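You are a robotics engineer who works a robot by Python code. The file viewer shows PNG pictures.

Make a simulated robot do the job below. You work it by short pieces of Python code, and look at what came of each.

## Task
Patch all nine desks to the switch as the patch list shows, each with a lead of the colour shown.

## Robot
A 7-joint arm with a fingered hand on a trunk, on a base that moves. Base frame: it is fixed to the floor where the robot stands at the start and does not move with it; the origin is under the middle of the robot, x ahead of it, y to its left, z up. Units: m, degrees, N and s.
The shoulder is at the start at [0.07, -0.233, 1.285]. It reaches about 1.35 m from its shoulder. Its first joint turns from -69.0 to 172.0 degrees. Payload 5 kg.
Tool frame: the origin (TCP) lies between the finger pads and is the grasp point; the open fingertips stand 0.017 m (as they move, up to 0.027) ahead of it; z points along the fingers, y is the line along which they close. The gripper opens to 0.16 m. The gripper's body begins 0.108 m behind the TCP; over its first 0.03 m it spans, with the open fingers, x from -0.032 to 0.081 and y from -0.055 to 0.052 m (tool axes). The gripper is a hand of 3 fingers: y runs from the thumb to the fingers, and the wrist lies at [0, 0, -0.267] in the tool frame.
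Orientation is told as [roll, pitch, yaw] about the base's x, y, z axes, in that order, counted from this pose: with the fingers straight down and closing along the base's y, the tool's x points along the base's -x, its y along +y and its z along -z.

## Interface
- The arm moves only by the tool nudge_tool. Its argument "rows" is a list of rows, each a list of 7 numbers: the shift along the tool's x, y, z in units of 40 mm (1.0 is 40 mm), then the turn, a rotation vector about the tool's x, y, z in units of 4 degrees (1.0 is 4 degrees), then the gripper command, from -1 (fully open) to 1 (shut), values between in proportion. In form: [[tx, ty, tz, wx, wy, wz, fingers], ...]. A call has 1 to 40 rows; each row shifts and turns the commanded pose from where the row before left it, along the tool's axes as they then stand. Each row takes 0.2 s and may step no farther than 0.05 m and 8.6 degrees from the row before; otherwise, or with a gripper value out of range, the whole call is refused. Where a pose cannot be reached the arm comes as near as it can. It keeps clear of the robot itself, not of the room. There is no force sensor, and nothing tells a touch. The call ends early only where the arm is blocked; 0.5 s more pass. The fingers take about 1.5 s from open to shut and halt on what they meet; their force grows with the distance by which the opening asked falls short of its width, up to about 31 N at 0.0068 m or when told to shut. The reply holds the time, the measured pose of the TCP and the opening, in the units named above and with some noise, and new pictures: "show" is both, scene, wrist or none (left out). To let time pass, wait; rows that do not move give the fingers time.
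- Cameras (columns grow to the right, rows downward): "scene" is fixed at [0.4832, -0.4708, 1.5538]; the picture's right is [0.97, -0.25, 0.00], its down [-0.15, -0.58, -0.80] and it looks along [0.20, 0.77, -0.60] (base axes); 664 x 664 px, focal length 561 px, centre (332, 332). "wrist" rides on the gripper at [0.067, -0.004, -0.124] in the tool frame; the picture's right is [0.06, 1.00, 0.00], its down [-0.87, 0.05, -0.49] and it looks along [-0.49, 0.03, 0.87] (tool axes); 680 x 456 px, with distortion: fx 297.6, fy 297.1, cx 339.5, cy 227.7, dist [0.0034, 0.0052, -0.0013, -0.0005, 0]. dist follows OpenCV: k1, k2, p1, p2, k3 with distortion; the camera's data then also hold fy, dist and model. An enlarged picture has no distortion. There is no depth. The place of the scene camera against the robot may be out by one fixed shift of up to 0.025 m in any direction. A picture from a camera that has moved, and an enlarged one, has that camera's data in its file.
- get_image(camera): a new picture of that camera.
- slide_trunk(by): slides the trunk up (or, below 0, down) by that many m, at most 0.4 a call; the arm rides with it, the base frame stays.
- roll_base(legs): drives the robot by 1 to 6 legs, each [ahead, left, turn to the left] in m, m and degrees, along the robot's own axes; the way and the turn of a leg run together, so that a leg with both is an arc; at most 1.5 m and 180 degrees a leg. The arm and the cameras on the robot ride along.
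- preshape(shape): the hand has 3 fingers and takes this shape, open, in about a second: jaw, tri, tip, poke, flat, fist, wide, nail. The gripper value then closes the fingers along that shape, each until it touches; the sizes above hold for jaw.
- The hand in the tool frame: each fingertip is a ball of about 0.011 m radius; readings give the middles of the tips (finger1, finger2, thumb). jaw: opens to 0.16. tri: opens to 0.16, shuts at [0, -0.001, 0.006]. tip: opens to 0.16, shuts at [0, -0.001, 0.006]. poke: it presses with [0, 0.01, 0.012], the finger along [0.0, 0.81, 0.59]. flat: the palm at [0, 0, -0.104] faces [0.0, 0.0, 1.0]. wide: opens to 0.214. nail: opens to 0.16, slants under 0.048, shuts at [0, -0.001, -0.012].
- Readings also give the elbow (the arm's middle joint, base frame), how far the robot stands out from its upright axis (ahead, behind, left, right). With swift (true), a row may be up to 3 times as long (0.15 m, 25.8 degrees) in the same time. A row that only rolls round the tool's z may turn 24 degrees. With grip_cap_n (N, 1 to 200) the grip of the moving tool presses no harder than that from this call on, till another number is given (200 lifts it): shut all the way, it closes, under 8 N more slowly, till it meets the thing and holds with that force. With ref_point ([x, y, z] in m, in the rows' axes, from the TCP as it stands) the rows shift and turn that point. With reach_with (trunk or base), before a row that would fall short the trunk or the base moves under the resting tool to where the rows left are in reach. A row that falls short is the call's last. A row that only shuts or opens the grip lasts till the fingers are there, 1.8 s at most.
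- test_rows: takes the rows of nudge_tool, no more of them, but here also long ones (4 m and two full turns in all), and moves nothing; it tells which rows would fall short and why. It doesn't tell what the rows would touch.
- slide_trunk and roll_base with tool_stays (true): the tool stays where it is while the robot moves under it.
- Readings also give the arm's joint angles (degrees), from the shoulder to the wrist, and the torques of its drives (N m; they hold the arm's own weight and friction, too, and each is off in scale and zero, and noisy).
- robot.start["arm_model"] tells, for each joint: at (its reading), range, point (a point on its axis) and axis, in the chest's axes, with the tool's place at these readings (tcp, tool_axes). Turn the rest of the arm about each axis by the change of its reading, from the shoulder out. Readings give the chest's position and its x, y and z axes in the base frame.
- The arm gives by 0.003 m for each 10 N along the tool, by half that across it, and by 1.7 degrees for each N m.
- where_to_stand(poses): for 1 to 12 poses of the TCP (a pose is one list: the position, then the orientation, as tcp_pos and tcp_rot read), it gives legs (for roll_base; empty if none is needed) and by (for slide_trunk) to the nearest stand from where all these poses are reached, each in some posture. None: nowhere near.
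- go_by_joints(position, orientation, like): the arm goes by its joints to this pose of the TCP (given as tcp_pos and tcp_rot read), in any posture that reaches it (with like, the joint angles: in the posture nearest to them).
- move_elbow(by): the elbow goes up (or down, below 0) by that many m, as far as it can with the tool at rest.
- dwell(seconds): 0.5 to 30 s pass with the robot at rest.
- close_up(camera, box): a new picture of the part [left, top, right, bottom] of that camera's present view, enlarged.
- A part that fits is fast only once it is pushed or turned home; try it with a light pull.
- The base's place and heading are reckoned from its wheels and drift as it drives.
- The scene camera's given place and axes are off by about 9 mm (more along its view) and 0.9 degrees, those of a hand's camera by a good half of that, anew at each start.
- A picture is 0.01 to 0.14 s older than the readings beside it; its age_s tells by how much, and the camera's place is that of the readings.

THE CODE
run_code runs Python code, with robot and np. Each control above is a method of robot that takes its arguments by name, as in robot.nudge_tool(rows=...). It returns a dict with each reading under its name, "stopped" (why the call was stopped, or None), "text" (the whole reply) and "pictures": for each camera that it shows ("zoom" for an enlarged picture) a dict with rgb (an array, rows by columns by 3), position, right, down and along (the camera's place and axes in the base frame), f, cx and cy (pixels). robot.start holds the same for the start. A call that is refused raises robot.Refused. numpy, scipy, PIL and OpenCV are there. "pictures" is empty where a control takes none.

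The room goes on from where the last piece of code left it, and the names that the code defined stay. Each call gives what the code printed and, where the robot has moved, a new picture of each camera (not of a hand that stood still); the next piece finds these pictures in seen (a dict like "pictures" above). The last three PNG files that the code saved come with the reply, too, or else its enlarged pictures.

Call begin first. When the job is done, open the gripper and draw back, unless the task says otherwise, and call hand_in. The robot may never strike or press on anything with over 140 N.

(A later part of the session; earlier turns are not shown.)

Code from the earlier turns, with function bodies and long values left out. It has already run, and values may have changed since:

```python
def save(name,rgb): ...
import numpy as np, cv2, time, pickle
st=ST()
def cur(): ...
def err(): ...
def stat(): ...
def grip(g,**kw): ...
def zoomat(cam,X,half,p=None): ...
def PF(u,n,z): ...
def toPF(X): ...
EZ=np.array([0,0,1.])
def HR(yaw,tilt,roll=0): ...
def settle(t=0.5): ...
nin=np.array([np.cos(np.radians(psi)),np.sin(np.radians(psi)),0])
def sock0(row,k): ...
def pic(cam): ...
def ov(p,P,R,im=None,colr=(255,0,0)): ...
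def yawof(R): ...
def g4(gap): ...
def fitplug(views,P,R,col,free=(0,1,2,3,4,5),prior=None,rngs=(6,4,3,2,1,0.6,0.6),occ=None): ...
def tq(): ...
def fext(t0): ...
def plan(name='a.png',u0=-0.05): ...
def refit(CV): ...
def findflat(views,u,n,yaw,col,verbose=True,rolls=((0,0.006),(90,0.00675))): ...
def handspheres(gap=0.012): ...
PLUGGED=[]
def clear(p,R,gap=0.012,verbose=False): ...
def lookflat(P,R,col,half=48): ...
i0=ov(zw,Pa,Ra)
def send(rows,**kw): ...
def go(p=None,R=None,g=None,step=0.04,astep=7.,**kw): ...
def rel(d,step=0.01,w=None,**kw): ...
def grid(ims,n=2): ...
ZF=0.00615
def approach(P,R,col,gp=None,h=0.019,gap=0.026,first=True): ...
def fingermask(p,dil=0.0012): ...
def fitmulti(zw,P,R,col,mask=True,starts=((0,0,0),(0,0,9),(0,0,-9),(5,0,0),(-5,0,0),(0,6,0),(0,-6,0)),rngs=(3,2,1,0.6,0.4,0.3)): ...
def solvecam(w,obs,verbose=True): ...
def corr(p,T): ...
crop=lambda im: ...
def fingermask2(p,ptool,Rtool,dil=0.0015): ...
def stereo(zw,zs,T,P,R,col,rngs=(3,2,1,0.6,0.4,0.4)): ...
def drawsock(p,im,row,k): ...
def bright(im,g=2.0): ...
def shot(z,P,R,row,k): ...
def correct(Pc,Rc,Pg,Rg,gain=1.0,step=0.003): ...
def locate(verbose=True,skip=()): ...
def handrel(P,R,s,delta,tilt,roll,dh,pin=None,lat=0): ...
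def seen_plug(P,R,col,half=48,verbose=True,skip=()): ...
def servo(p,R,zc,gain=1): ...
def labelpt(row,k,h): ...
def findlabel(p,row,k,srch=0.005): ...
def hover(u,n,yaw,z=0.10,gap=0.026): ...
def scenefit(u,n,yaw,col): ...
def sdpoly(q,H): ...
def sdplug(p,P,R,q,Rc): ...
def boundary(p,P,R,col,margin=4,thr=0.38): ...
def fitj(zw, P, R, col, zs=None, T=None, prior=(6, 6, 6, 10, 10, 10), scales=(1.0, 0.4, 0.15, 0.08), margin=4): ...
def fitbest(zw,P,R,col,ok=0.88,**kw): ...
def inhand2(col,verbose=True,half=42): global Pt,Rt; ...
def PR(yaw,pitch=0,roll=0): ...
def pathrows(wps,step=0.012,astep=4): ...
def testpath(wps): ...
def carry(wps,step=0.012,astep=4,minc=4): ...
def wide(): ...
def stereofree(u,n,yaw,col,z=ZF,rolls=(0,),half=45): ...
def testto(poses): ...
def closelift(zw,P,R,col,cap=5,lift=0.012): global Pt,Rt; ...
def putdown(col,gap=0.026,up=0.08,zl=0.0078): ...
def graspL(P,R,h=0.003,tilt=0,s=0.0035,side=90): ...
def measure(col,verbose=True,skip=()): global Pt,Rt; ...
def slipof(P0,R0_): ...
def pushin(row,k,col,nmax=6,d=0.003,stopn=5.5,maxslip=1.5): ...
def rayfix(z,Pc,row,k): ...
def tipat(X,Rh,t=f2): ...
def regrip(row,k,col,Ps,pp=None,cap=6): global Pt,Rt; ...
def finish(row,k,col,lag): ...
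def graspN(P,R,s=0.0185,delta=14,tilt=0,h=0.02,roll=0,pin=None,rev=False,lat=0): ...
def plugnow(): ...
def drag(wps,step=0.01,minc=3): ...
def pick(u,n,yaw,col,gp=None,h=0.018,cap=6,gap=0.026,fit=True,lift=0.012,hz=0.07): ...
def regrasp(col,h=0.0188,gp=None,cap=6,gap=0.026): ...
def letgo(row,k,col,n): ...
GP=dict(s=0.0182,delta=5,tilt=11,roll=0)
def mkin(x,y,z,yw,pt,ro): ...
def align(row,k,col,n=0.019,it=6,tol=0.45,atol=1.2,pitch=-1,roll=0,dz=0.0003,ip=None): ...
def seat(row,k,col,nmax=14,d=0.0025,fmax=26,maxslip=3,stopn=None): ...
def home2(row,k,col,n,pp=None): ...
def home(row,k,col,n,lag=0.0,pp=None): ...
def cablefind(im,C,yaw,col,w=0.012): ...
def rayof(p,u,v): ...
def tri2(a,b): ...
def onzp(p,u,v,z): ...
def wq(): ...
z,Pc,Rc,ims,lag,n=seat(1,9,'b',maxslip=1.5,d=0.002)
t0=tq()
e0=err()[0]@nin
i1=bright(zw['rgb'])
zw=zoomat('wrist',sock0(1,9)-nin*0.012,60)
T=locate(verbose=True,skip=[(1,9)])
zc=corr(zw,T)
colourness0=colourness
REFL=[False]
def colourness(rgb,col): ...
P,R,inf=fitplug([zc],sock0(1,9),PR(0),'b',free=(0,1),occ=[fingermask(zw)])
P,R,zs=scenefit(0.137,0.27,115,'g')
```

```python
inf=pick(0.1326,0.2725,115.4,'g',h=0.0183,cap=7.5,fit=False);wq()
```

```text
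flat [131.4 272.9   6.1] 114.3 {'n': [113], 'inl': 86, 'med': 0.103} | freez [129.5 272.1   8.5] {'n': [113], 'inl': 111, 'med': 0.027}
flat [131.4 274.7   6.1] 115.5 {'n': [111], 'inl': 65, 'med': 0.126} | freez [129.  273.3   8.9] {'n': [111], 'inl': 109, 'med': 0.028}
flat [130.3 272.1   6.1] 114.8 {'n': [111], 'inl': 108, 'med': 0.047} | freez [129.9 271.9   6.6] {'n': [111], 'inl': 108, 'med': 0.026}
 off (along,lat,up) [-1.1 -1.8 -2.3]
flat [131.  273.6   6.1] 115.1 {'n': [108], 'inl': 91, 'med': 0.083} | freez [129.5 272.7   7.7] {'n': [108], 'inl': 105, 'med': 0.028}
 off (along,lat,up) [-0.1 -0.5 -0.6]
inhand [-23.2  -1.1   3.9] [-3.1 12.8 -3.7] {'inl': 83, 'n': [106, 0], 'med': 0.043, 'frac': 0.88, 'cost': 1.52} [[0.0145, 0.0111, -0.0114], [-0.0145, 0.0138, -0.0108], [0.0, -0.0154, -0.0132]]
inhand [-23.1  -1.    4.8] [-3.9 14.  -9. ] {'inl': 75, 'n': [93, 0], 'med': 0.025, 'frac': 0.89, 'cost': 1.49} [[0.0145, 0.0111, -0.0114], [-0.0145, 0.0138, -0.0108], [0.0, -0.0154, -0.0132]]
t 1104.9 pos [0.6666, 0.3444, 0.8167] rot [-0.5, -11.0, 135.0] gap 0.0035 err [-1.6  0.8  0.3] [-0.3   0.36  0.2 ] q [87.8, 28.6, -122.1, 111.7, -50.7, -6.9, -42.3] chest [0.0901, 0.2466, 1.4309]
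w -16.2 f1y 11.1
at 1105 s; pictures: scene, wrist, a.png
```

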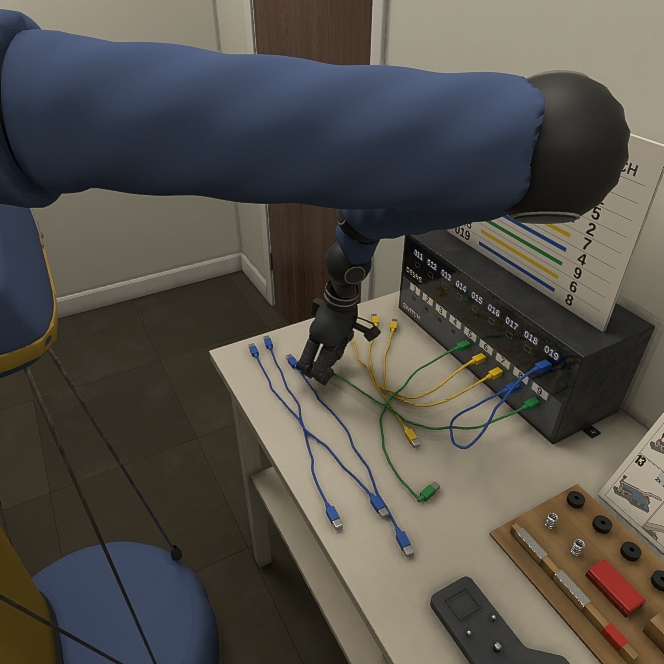

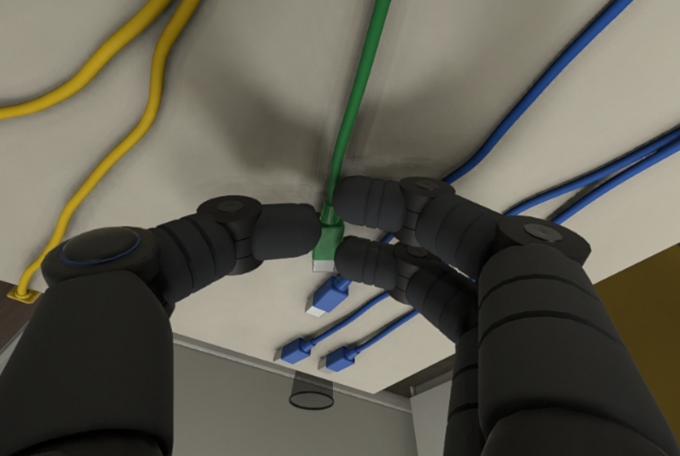

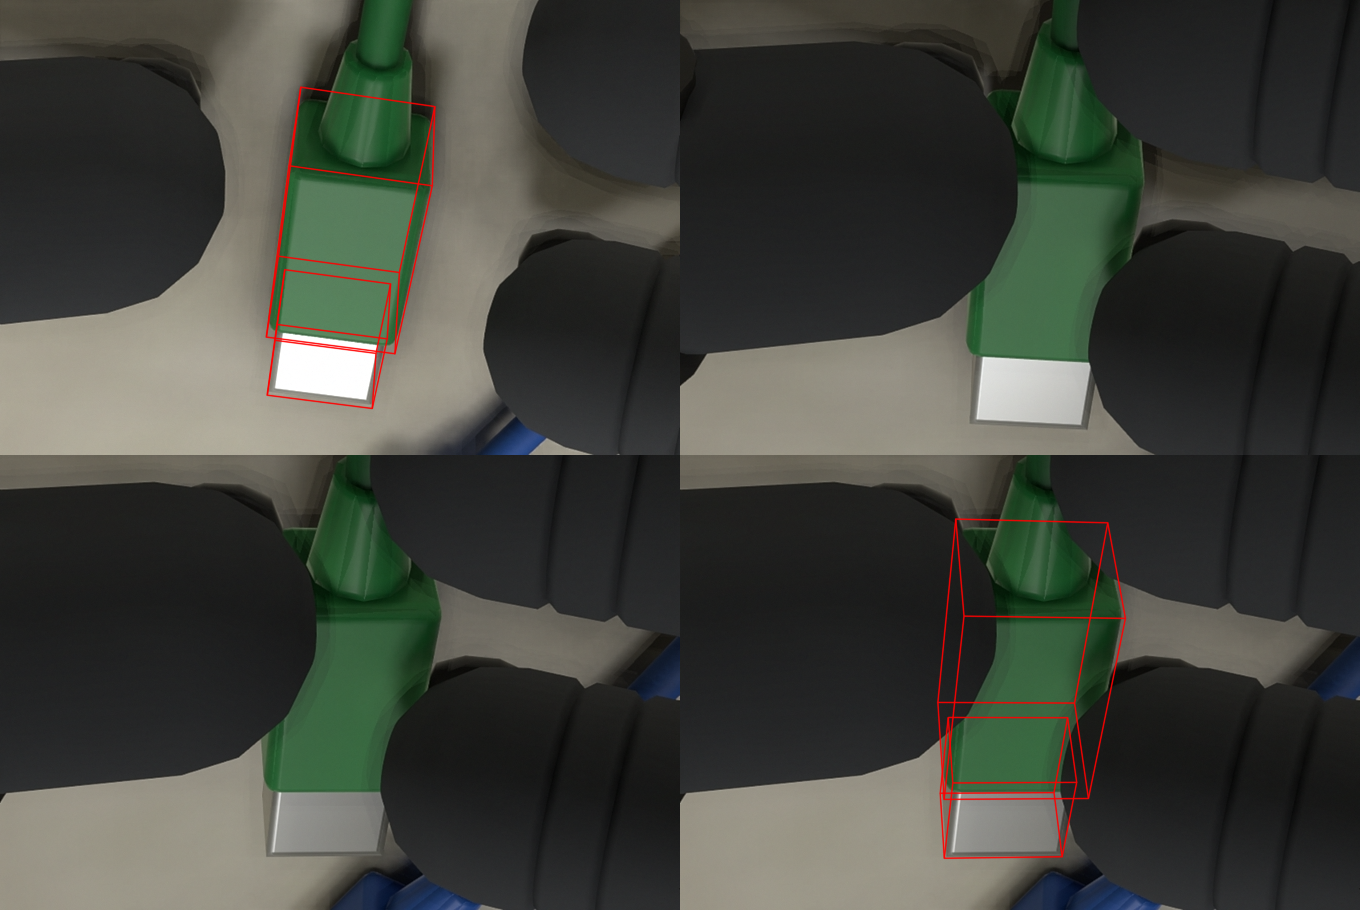

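```python
drag([(0.125,0.245,0.016,102)])
GP2=dict(GP,s=0.0188)
inf=regrasp('g',h=0.0172,gp=GP2,cap=7.5);wq()
```

```text
flat [126.4 245.2   6.1] 102.0 {'n': [110], 'inl': 92, 'med': 0.087} | freez [124.8 244.7   7.8] {'n': [112], 'inl': 109, 'med': 0.019}
flat [127.9 244.4   6.1] 101.6 {'n': [107], 'inl': 61, 'med': 0.086} | freez [125.2 243.7   8.7] {'n': [107], 'inl': 105, 'med': 0.014}
 off (along,lat,up) [ 0.8 -2.3 -1.7]
flat [127.8 243.6   6.1] 102.0 {'n': [108], 'inl': 64, 'med': 0.123} | freez [125.4 243.    8.4] {'n': [108], 'inl': 105, 'med': 0.023}
 off (along,lat,up) [ 0.5 -0.4 -0.1]
inhand [-23.5   0.7   1. ] [ 3.4 10.2 -0.3] {'inl': 82, 'n': [103, 0], 'med': 0.032, 'frac': 0.86, 'cost': 1.55} [[0.0143, 0.0077, -0.0117], [-0.0147, 0.0146, -0.0119], [0.0, -0.0162, -0.0133]]
inhand [-25.   -0.3   4. ] [ 0.6 12.9 -6.2] {'inl': 90, 'n': [105, 0], 'med': 0.028, 'frac': 0.92, 'cost': 1.21} [[0.0149, 0.0072, -0.0107], [-0.0147, 0.0146, -0.0119], [0.0, -0.0162, -0.0133]]
t 1120.8 pos [0.693, 0.344, 0.8146] rot [-1.2, -11.1, 122.0] gap 0.0029 err [ 0.2 -0.6 -0.4] [ 0.24 -0.12 -0.02] q [86.3, 30.6, -120.2, 110.3, -50.3, -9.2, -32.7] chest [0.0899, 0.2469, 1.4335]
w -18.2 f1y 7.2
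at 1121 s; pictures: scene, wrist, a.png
```

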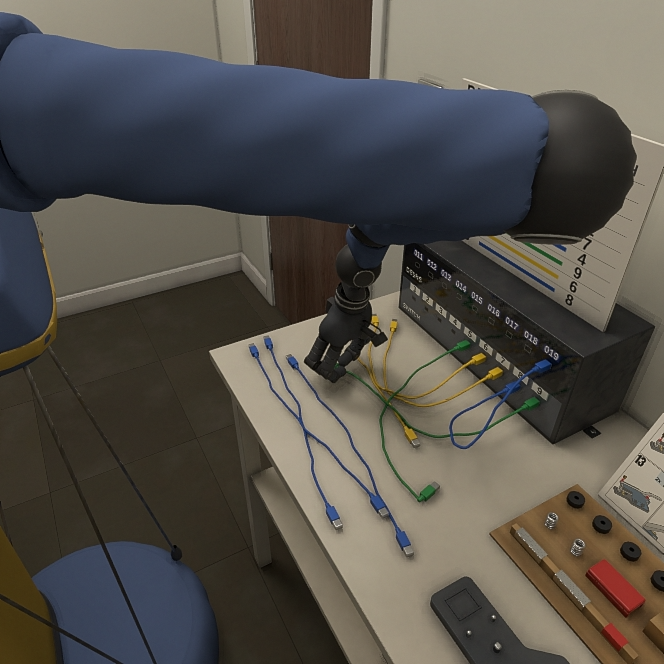

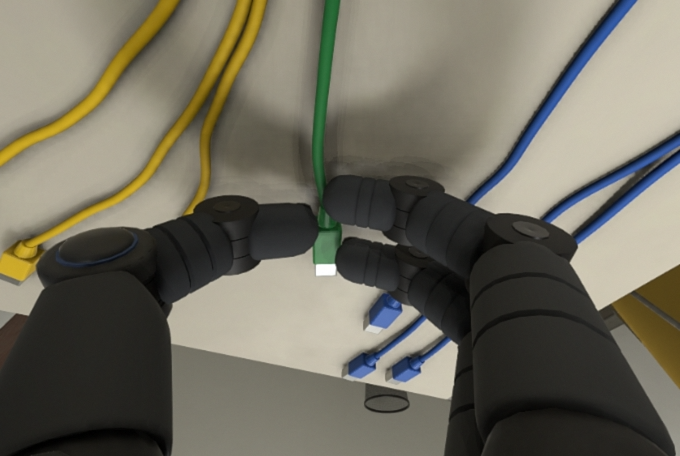

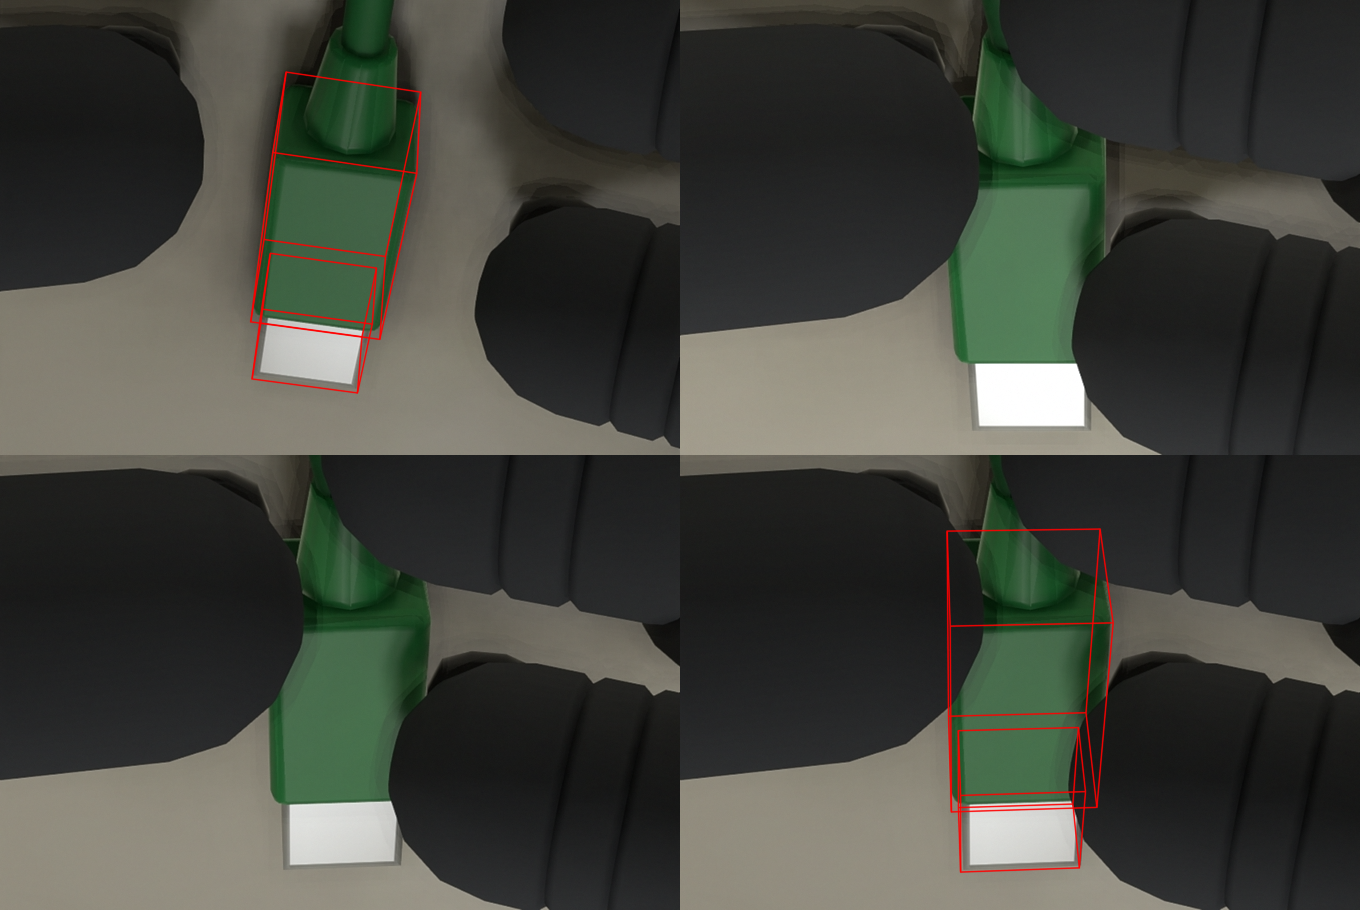

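```python
carry([(0.115,0.225,0.05,92,0,-5),(0.07,0.17,0.10,62,0,-5)]);i1=wide()
carry([(0.0,0.11,0.14,32,0,-4),(-0.065,0.06,0.153,8,0,-4),(-0.092,0.04,0.153,0,-1,-3)])
zw,P,R,inf=inhand2('g');wq();stat();save('a.png',grid([i1,wide()]))
```

```text
inhand [-24.1  -0.3   2.8] [ 0.4 14.  -6.2] {'inl': 92, 'n': [103, 0], 'med': 0.02, 'frac': 0.94, 'cost': 0.94} [[0.0149, 0.0072, -0.0107], [-0.0147, 0.0146, -0.0119], [0.0, -0.0162, -0.0133]]
w -18.1 f1y 7.2
t 1128.7 pos [0.9103, 0.2023, 0.9505] rot [3.5, -11.8, 14.0] gap 0.0028 err [ 0.5  0.8 -1.2] [0.1  0.04 0.33] q [89.9, 45.3, -107.5, 104.1, -63.6, -12.8, 56.7] chest [0.0905, 0.2454, 1.4482]
at 1129 s; pictures: scene, wrist, a.png
```

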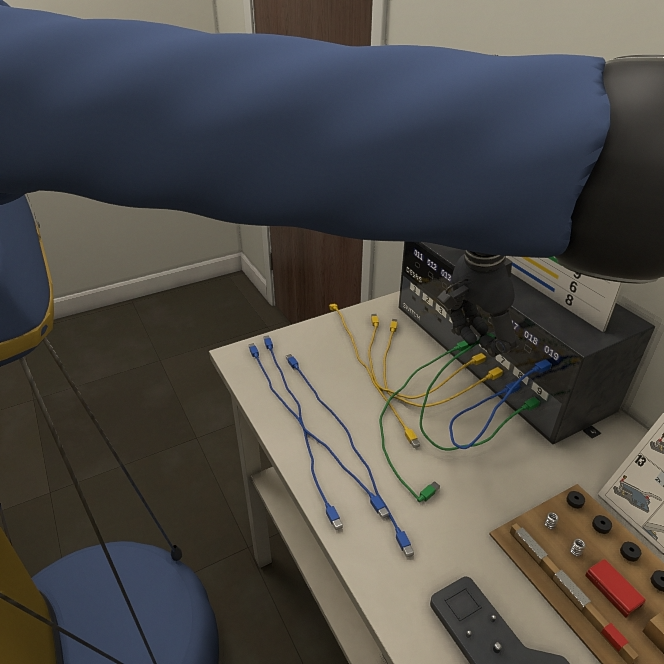

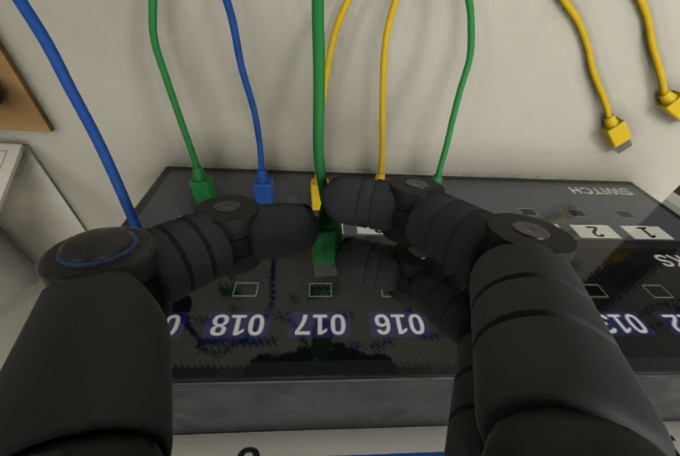

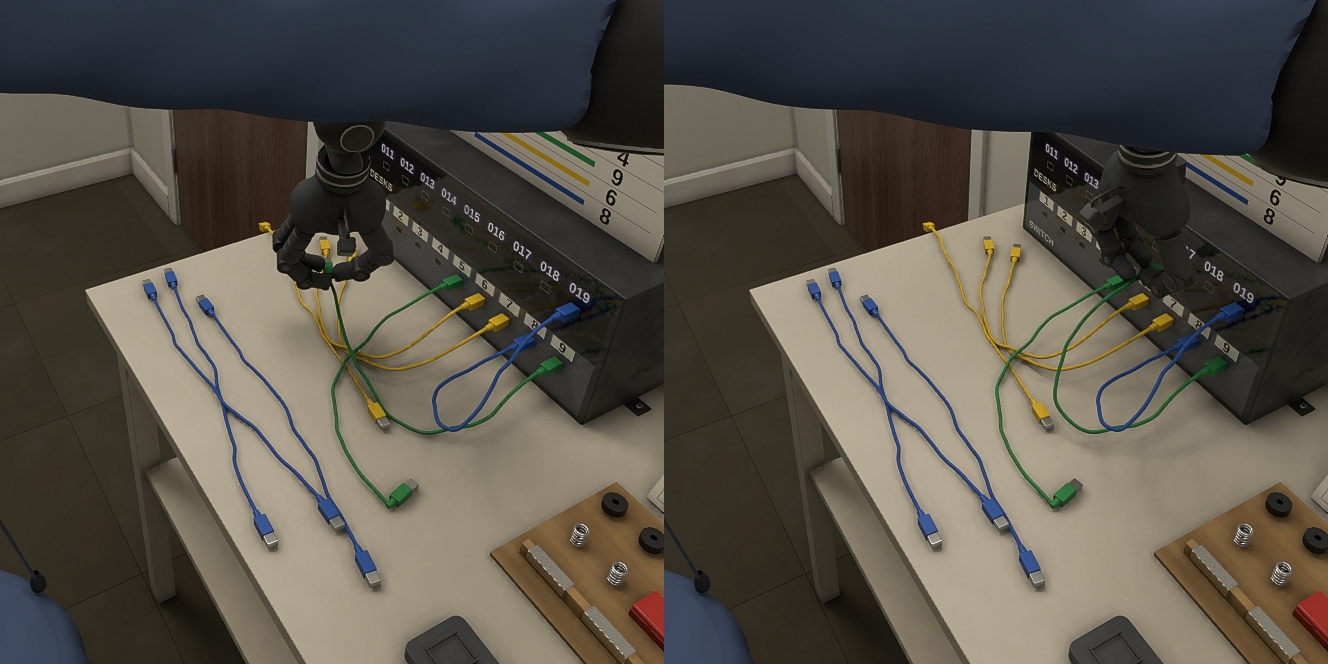

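```python
REFL[0]=True
z,Pc,Rc=align(1,7,'g',roll=-3,pitch=-2,ip=14.5);i0=shot(z,Pc,Rc,1,7)
z,Pc,Rc,ims,lag,n=seat(1,7,'g',maxslip=2.2,stopn=3.6);save('a.png',grid([i0]+ims[-3:]));wq()
```

```text
tool [-25.6  -0.6   6. ] [-2.1 25.2 -7.4] | PF [-90.2  39.7 152.4] [-1.3 13.5 -3.2] frac 0.59 ns 5
Traceback (most recent call last):
  File "code177", line 2, in <module>
    z,Pc,Rc=align(1,7,'g',roll=-3,pitch=-2,ip=14.5);i0=shot(z,Pc,Rc,1,7)
            ~~~~~^^^^^^^^^^^^^^^^^^^^^^^^^^^^^^^^^^
  File "code140", line 4, in align
    z,Pc,Rc,inf=measure(col);assert inf['frac']>0.78,inf
                                    ^^^^^^^^^^^^^^^^
AssertionError: {'inl': 66, 'n': [79, 0], 'med': 0.02, 'frac': 0.59, 'cost': 6.34}
at 1129 s; pictures: 2946_zoom.png, 2948_zoom.png, 2949_zoom.png
```

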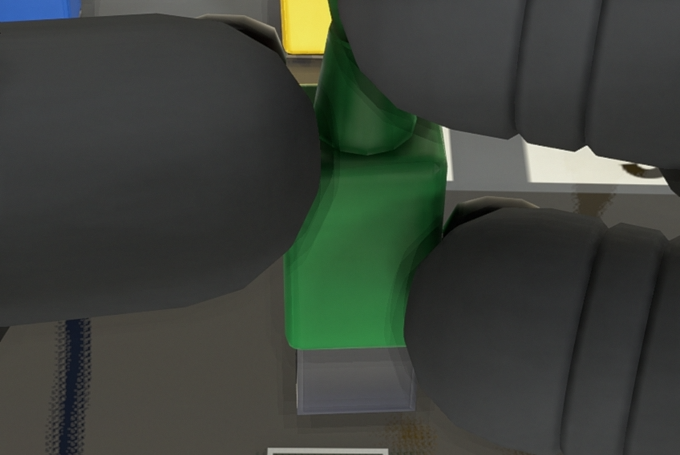

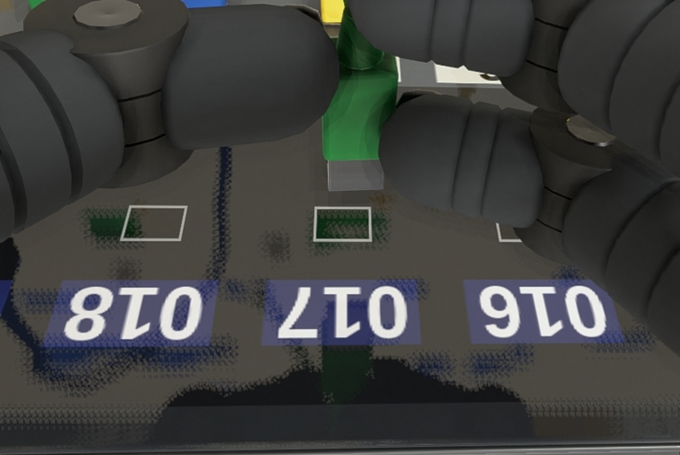

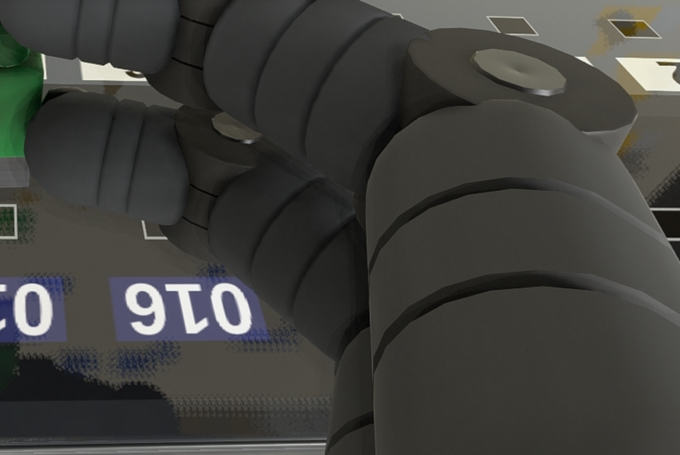

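```python
def colourness(rgb,col):
    c=colourness0(rgb,col)
    if not REFL[0] or rgb.shape[0]>500: return c
    ch=rgb[...,{'b':2,'g':1,'y':0}[col]].astype(np.float32);m=c>0.6;H=rgb.shape[0];m[int(0.72*H):]=False
    if m.sum()<200: return c
    ref=np.percentile(ch[m],85);g=np.clip((cv2.GaussianBlur(ch,(0,0),0.7)-0.42*ref)/(0.16*ref),0,1);g[:int(0.64*H)]=1
    return np.where(c>0,c*g,c)
REFL[0]=False
z,Pc,Rc=align(1,7,'g',roll=-3,pitch=-2,ip=14.5);i0=shot(z,Pc,Rc,1,7)
REFL[0]=True
z,Pc,Rc,ims,lag,n=seat(1,7,'g',maxslip=2.2,stopn=3.6);save('a.png',grid([i0]+ims[-3:]));wq()
```

```text
tool [-24.2  -0.3   2.9] [ 0.4 13.4 -6.2] | PF [-90.1  41.7 155.2] [ 0.2  1.5 -2.7] frac 0.91 ns 5
tool [-24.   -0.4   3. ] [ 0.4 16.  -6.3] | PF [-91.6  19.3 145.2] [-0.2  3.1 -3.2] frac 0.95 ns 4
clear {'table': (139.8, 15), 'panel': (20.5, 21), 'list': (69.7, 24), 'plugs': (31.4, 40)}
  n 15.8 F 1.9 lag 1.2 slip -0.3 rot 2.8 [-91.5  16.4 145.5] [-0.4  0.3 -3.3] frac 0.9 17.7 30.0
  n 13.2 F 1.1 lag 2.5 slip -0.7 rot 5.6 [-91.8  13.9 145.7] [-0.6 -2.4 -3.3] frac 0.89 15.5 28.7
  n 10.8 F 2.2 lag 1.9 slip -1.3 rot 6.2 [-92.2  11.6 145.7] [-1.2 -2.9 -3.7] frac 0.91 13.8 27.8
  n 10.1 F 6.2 lag 2.9 slip -0.5 rot 2.5 [-92.   10.9 145.8] [-0.7  1.5 -1.6] frac 0.93 12.1 27.0
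  n 7.8 F 4.7 lag 2.6 slip -0.3 rot 2.1 [-91.9   9.9 146.9] [-0.4  3.6 -1. ] frac 0.93 9.6 26.0
  n 6.5 F 7.2 lag 3.8 slip -0.1 rot 2.1 [-92.    8.  146.3] [-0.8  3.1 -1.2] frac 0.91 8.5 25.8
  n 5.4 F 10.7 lag 5.1 slip -0.2 rot 2.4 [-92.    7.2 146.6] [-0.7  3.5 -0.8] frac 0.91 7.2 25.2
  n 1.8 F 8.1 lag 3.9 slip 0.1 rot 1.7 [-92.   4. 147.] [-0.3  3.9 -1.5] frac 0.95 3.9 24.5
w -17.9 f1y 7.2
at 1140 s; pictures: scene, wrist, a.png
```

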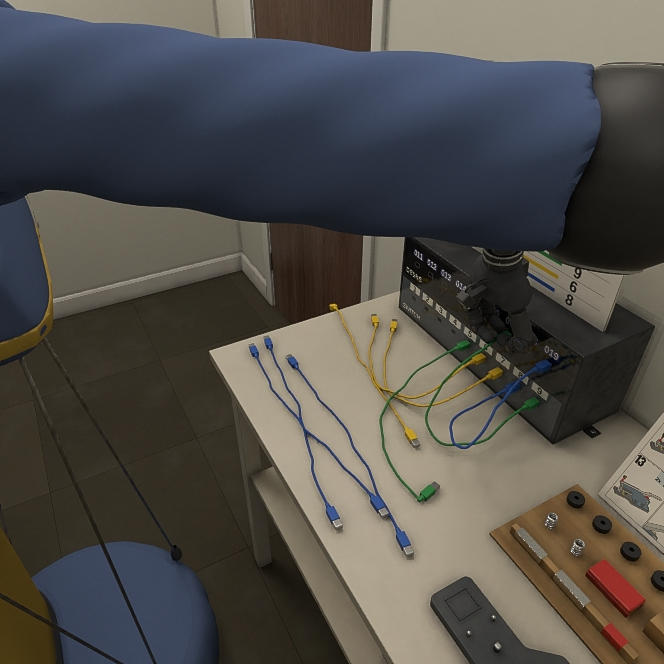

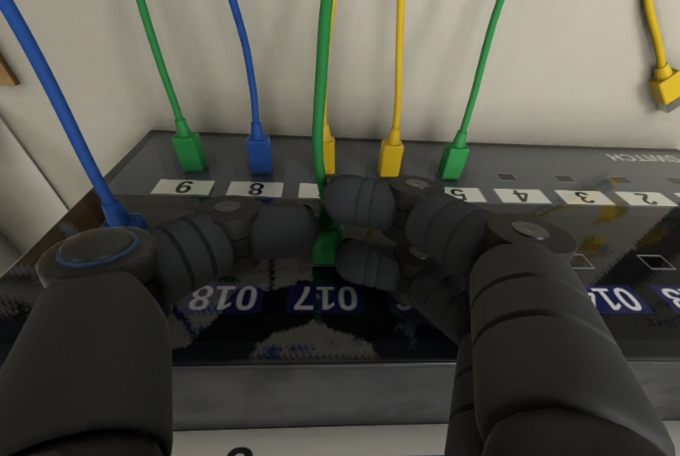

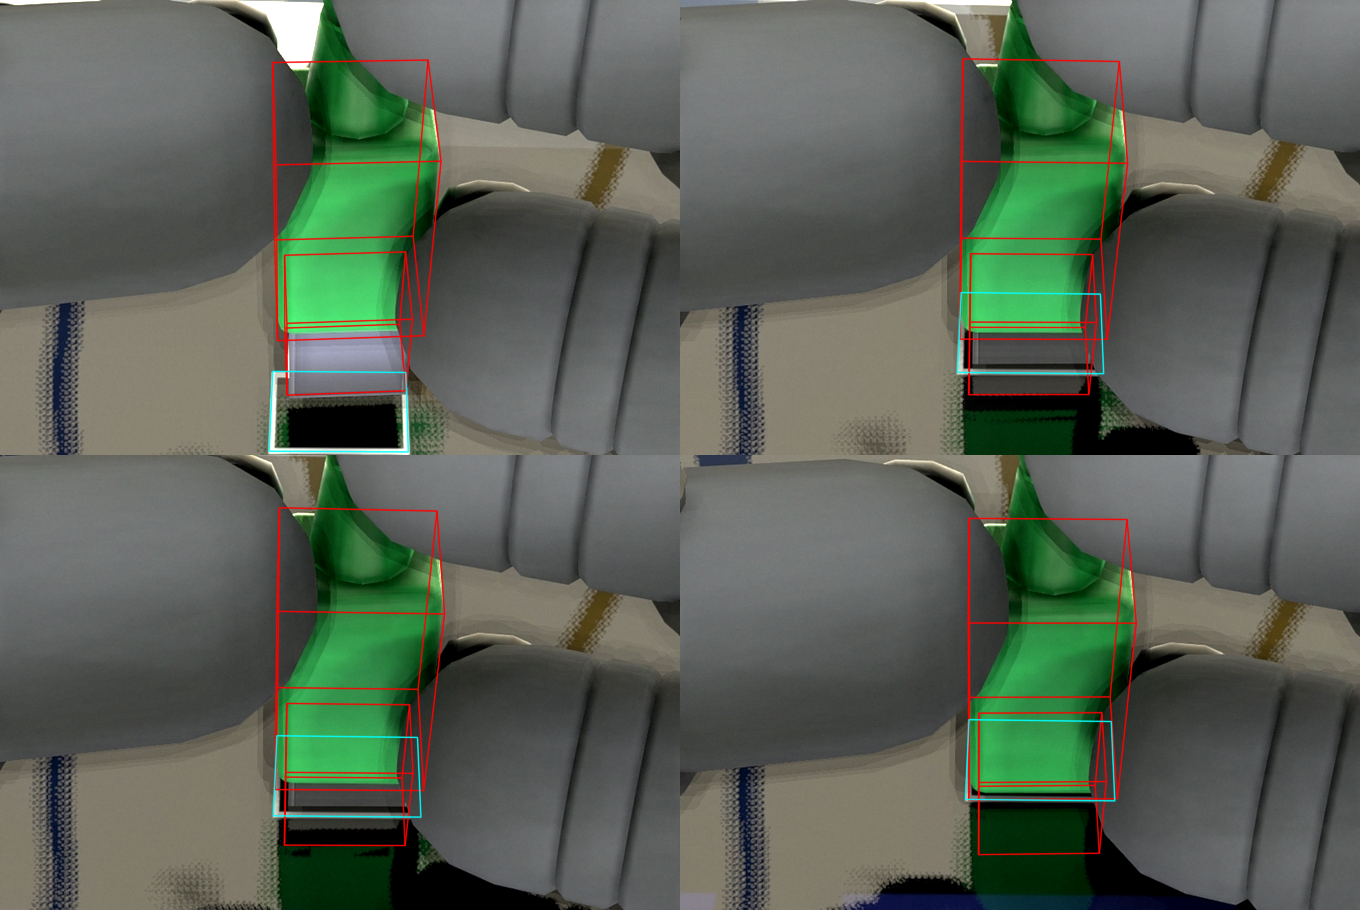

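```python
def bottom(row,k,col,lag,nmax=4,df=4.5):
    t0=tq();e0=err()[0]@nin;e=0
    for i in range(nmax):
        rel(nin*0.001,step=0.003);settle();F=-fext(t0)[:3]@nin;e=e0-err()[0]@nin;print('  dF %.1f dlag %.1f'%(F,e))
        if F>df and e>1.2: break
    i0=bright(zoomat('wrist',sock0(row,k)-nin*0.008,42)['rgb']);return i0,max(0,lag)+e
def finish2(row,k,col,lag):
    rel(-nin*(lag*1e-3+1e-6),step=0.003);settle();t0=tq();e0=err()[0]@nin;rel(-nin*0.002,step=0.003);settle();print(' pull F %.1f lag %.1f'%(-fext(t0)[:3]@nin,e0-err()[0]@nin))
    i1=bright(zoomat('wrist',sock0(row,k)-nin*0.008,42)['rgb'])
    rel(nin*0.001);grip(g4(0.022));settle();rel(EZ*0.02-nin*0.004,step=0.005);settle()
    zw=zoomat('wrist',sock0(row,k)-nin*0.012,60);T=locate(verbose=False,skip=[(row,k)]);zc=corr(zw,T);REFL[0]=row==1
    P,R,inf=fitplug([zc],sock0(row,k),PR(0),col,free=(0,1),occ=[fingermask(zw)]);print(' seat',(toPF(P)*1e3).round(2),inf);REFL[0]=False
    if toPF(P)[1]<0.0015 and inf['inl']>30 and (row,k) not in PLUGGED: PLUGGED.append((row,k))
    print(PLUGGED);return [i1,shot(zc,P,R,row,k)]
i0,lag2=bottom(1,7,'g',lag)
save('a.png',grid([i0]+finish2(1,7,'g',lag2-1)))
```

```text
dF 0.7 dlag 1.0
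  dF 1.0 dlag 1.9
  dF 4.3 dlag 2.8
  dF 7.8 dlag 3.7
 pull F -2.8 lag -1.7
 seat [-91.93   0.2  145.  ] {'n': [112], 'inl': 64, 'med': 0.101}
[(0, 5), (0, 6), (0, 7), (0, 9), (0, 8), (1, 9), (1, 7)]
at 1150 s; pictures: scene, wrist, a.png
```

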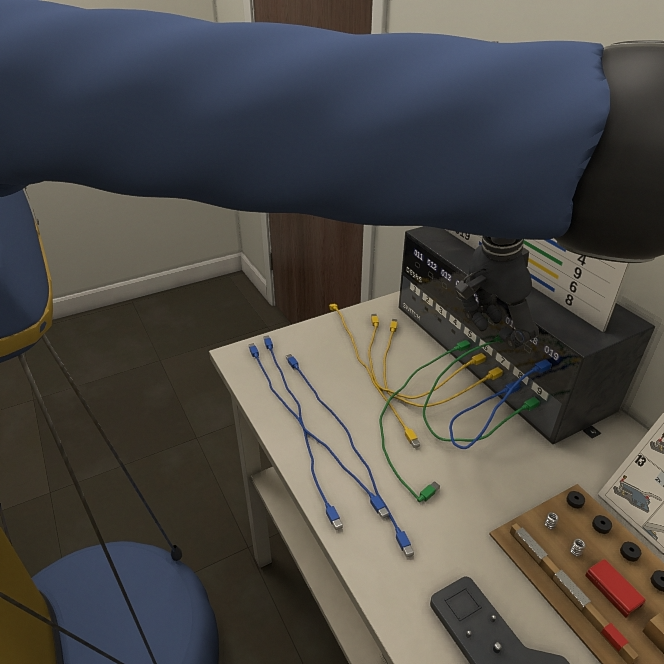

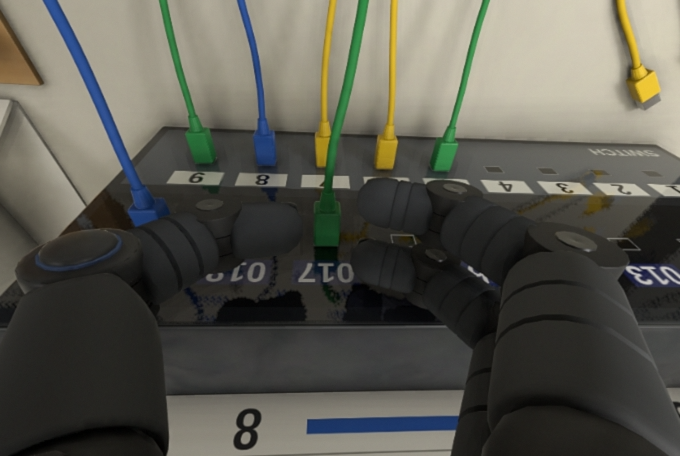

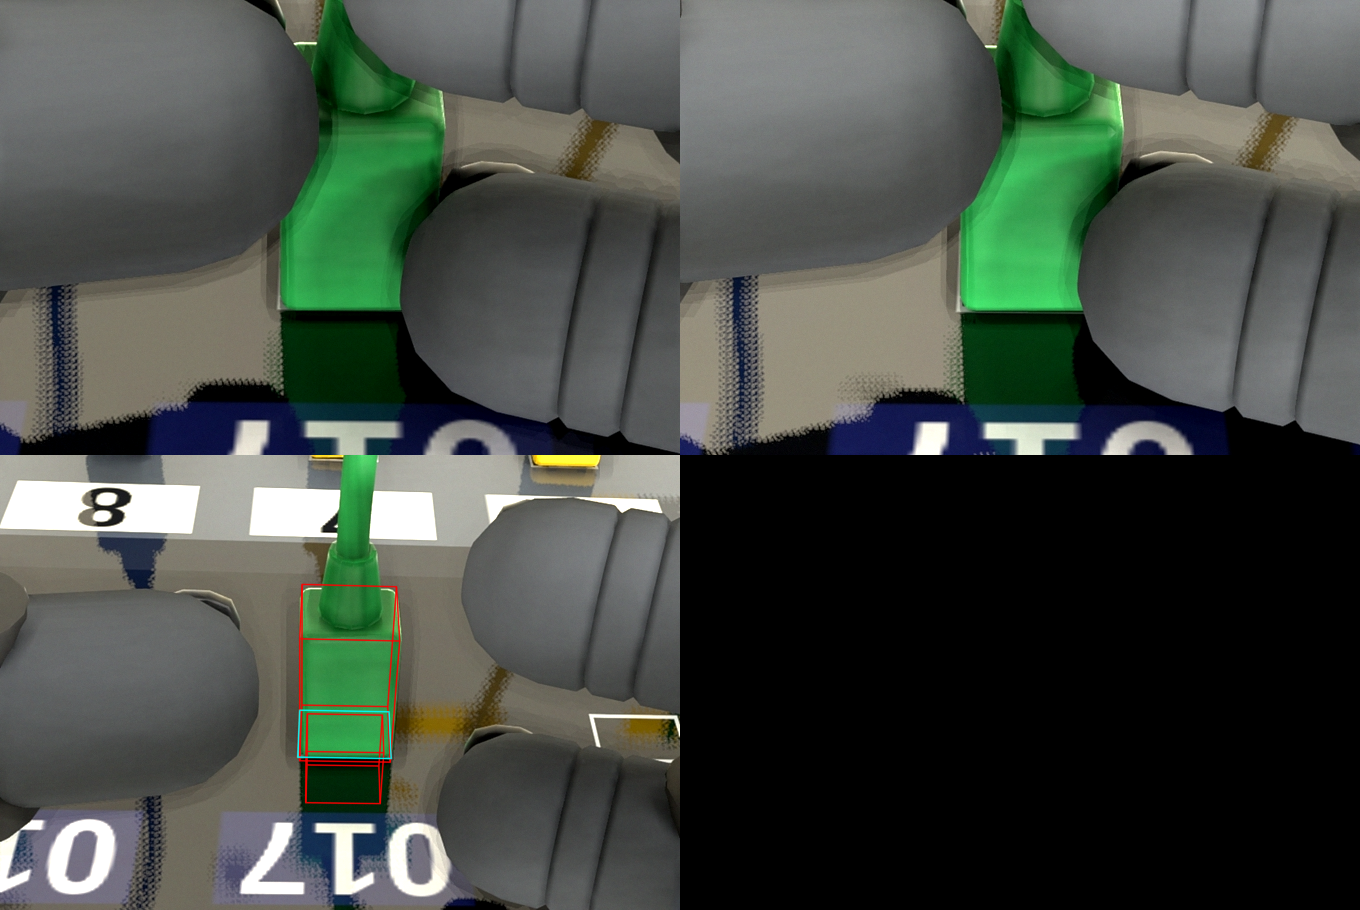

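```python
rel(EZ*0.035-nin*0.03,step=0.01)
go(PF(0.0,0.14,0.2),HR(20,5));go(PF(0.06,0.13,0.13),HR(40,-8),g=-1);settle();stat()
w=pic('wrist');save('a.png',zoomat('wrist',PF(0.02,0.17,0.005),150)['rgb']);save('b.png',zoomat('scene',PF(0.02,0.17,0.005),45)['rgb'])
```

```text
t 1155.2 pos [0.8079, 0.3318, 0.9298] rot [0.3, 7.8, 55.1] gap 0.1589 err [-0.   1.  -0.1] [ 0.33  0.13 -0.02] q [96.0, 22.9, -116.8, 98.2, -71.6, 6.2, 33.3] chest [0.0916, 0.2482, 1.4304]
at 1155 s; pictures: scene, wrist, a.png, b.png
```

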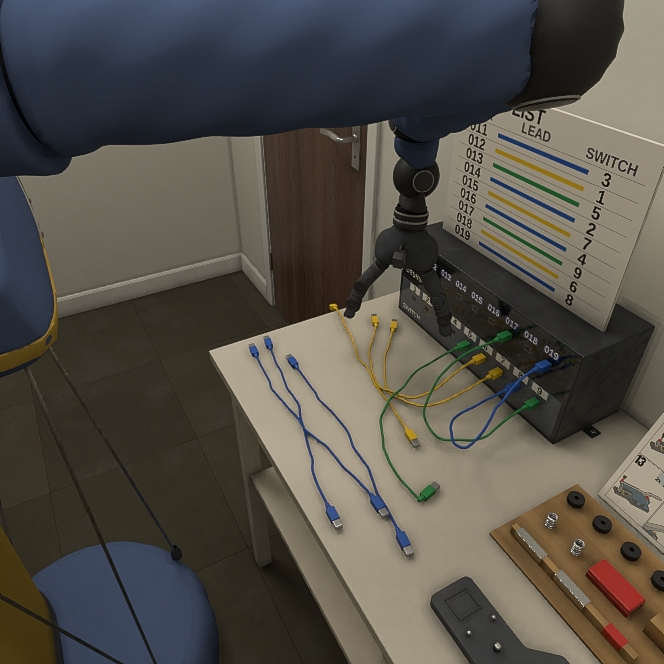

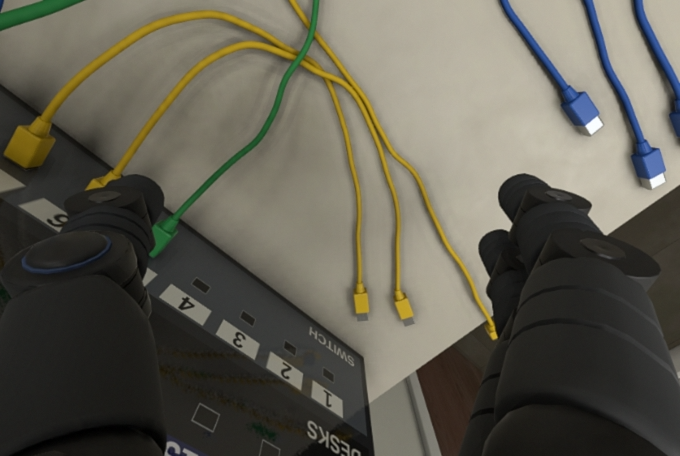

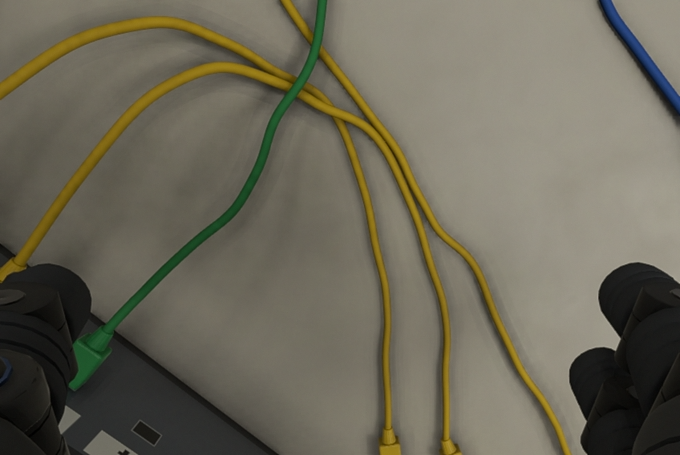

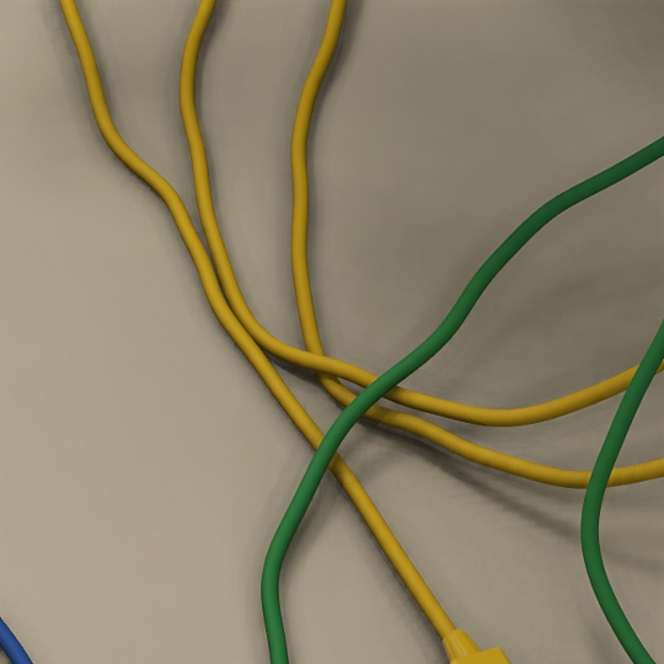

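```python
TH=np.array(st.r['fingertips'][2]);print(TH)
Rh=HR(70,0,7);p1=tipat(PF(0.208,0.058,0.05),Rh,TH);print(testto([(p1,Rh),(p1-EZ*0.04,Rh)]))
go(p1+EZ*0.04,Rh);go(p1,Rh);settle()
def flatboth(u,n,yaw,col):
    P0=PF(u,n,ZF);zs=zoomat('scene',P0,55);Ps,Rs,i1=fitplug([zs],P0,PR(yaw),col,free=(0,1,5))
    zw=zoomat('wrist',Ps-Rs[:,0]*0.01,55);Pw,Rw,i2=fitplug([zw],Ps,Rs,col,free=(0,1,5))
    print('scene',(toPF(Ps)*1e3).round(1),round(yawof(Rs),1),i1['inl'],'wrist',(toPF(Pw)*1e3).round(1),round(yawof(Rw),1),i2['inl']);return Pw,Rw,ov(zw,Pw,Rw)
Pa2,Ra2,i1=flatboth(0.233,0.072,58,'y');Pa1,Ra1,i2=flatboth(0.192,0.043,50,'y');save('a.png',grid([i1,i2]))
```

```text
[ 0.     -0.0912  0.0046]
every row is in reach
scene [225.2  73.9   6.1] 65.9 46 wrist [225.3  74.7   6.1] 64.9 119
scene [186.9  46.1   6.1] 50.6 43 wrist [187.   47.    6.1] 50.1 75
at 1158 s; pictures: scene, wrist, a.png
```

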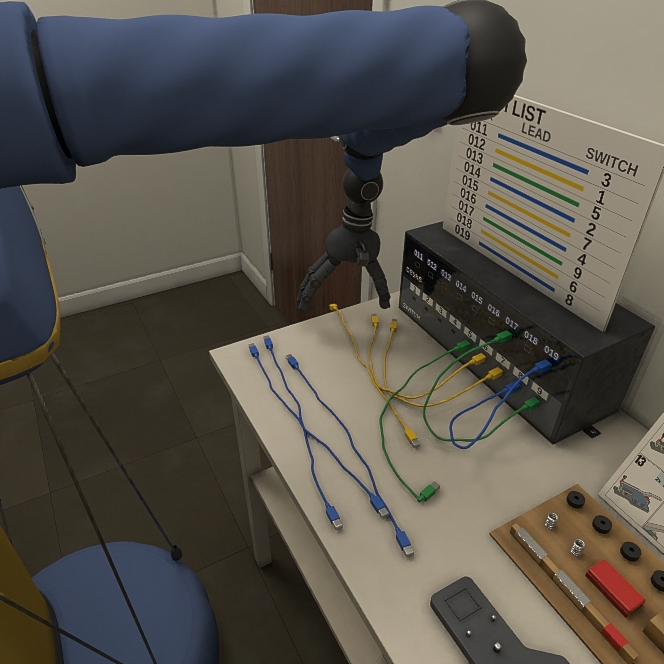

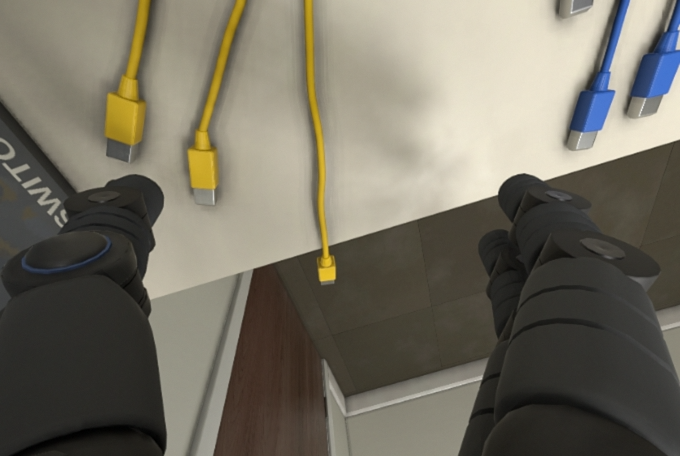

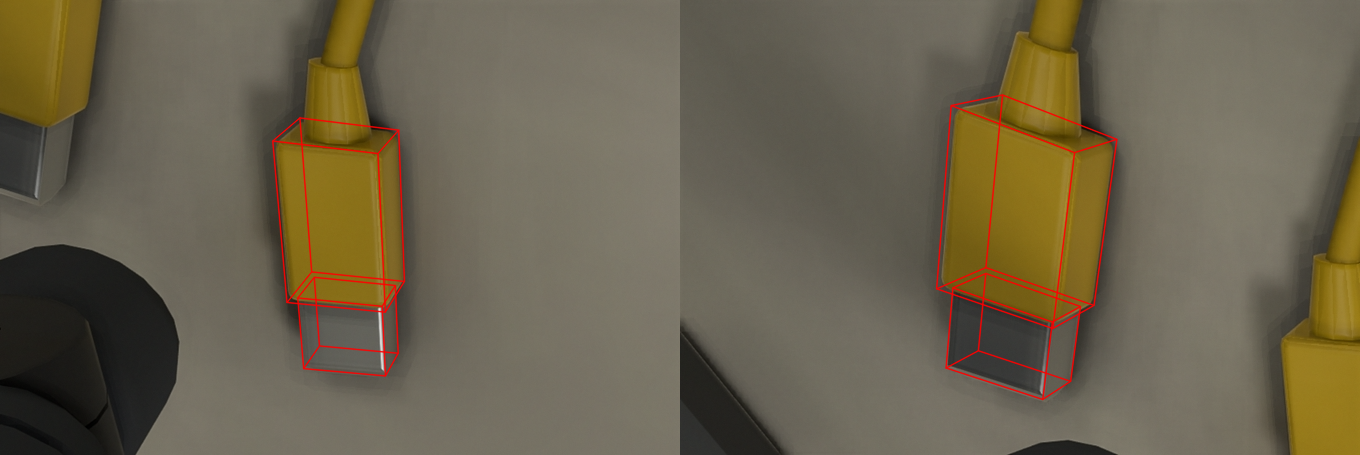

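```python
go(tipat(PF(0.2008,0.0624,0.026),Rh,TH),Rh,step=0.006);settle()
p,R=cur();print((toPF(p+R@TH)*1e3).round(1));ims=[zoomat('scene',PF(0.21,0.07,0.01),40)['rgb']]
rel(PF(0.2008,0.0624,0.0142)-(p+R@TH),step=0.003);settle();p,R=cur();print((toPF(p+R@TH)*1e3).round(1));ims.append(zoomat('scene',PF(0.21,0.07,0.01),40)['rgb'])
d=PR(160)[:,0]
rel(d*0.017,step=0.003);settle();ims.append(zoomat('scene',PF(0.21,0.07,0.01),40)['rgb'])
rel(d*0.015,step=0.003);settle();ims.append(zoomat('scene',PF(0.21,0.07,0.01),40)['rgb'])
save('a.png',grid(ims))
```

```text
[200.5  61.7  26.4]
[199.1  61.9  11.4]
at 1166 s; pictures: scene, wrist, a.png
```

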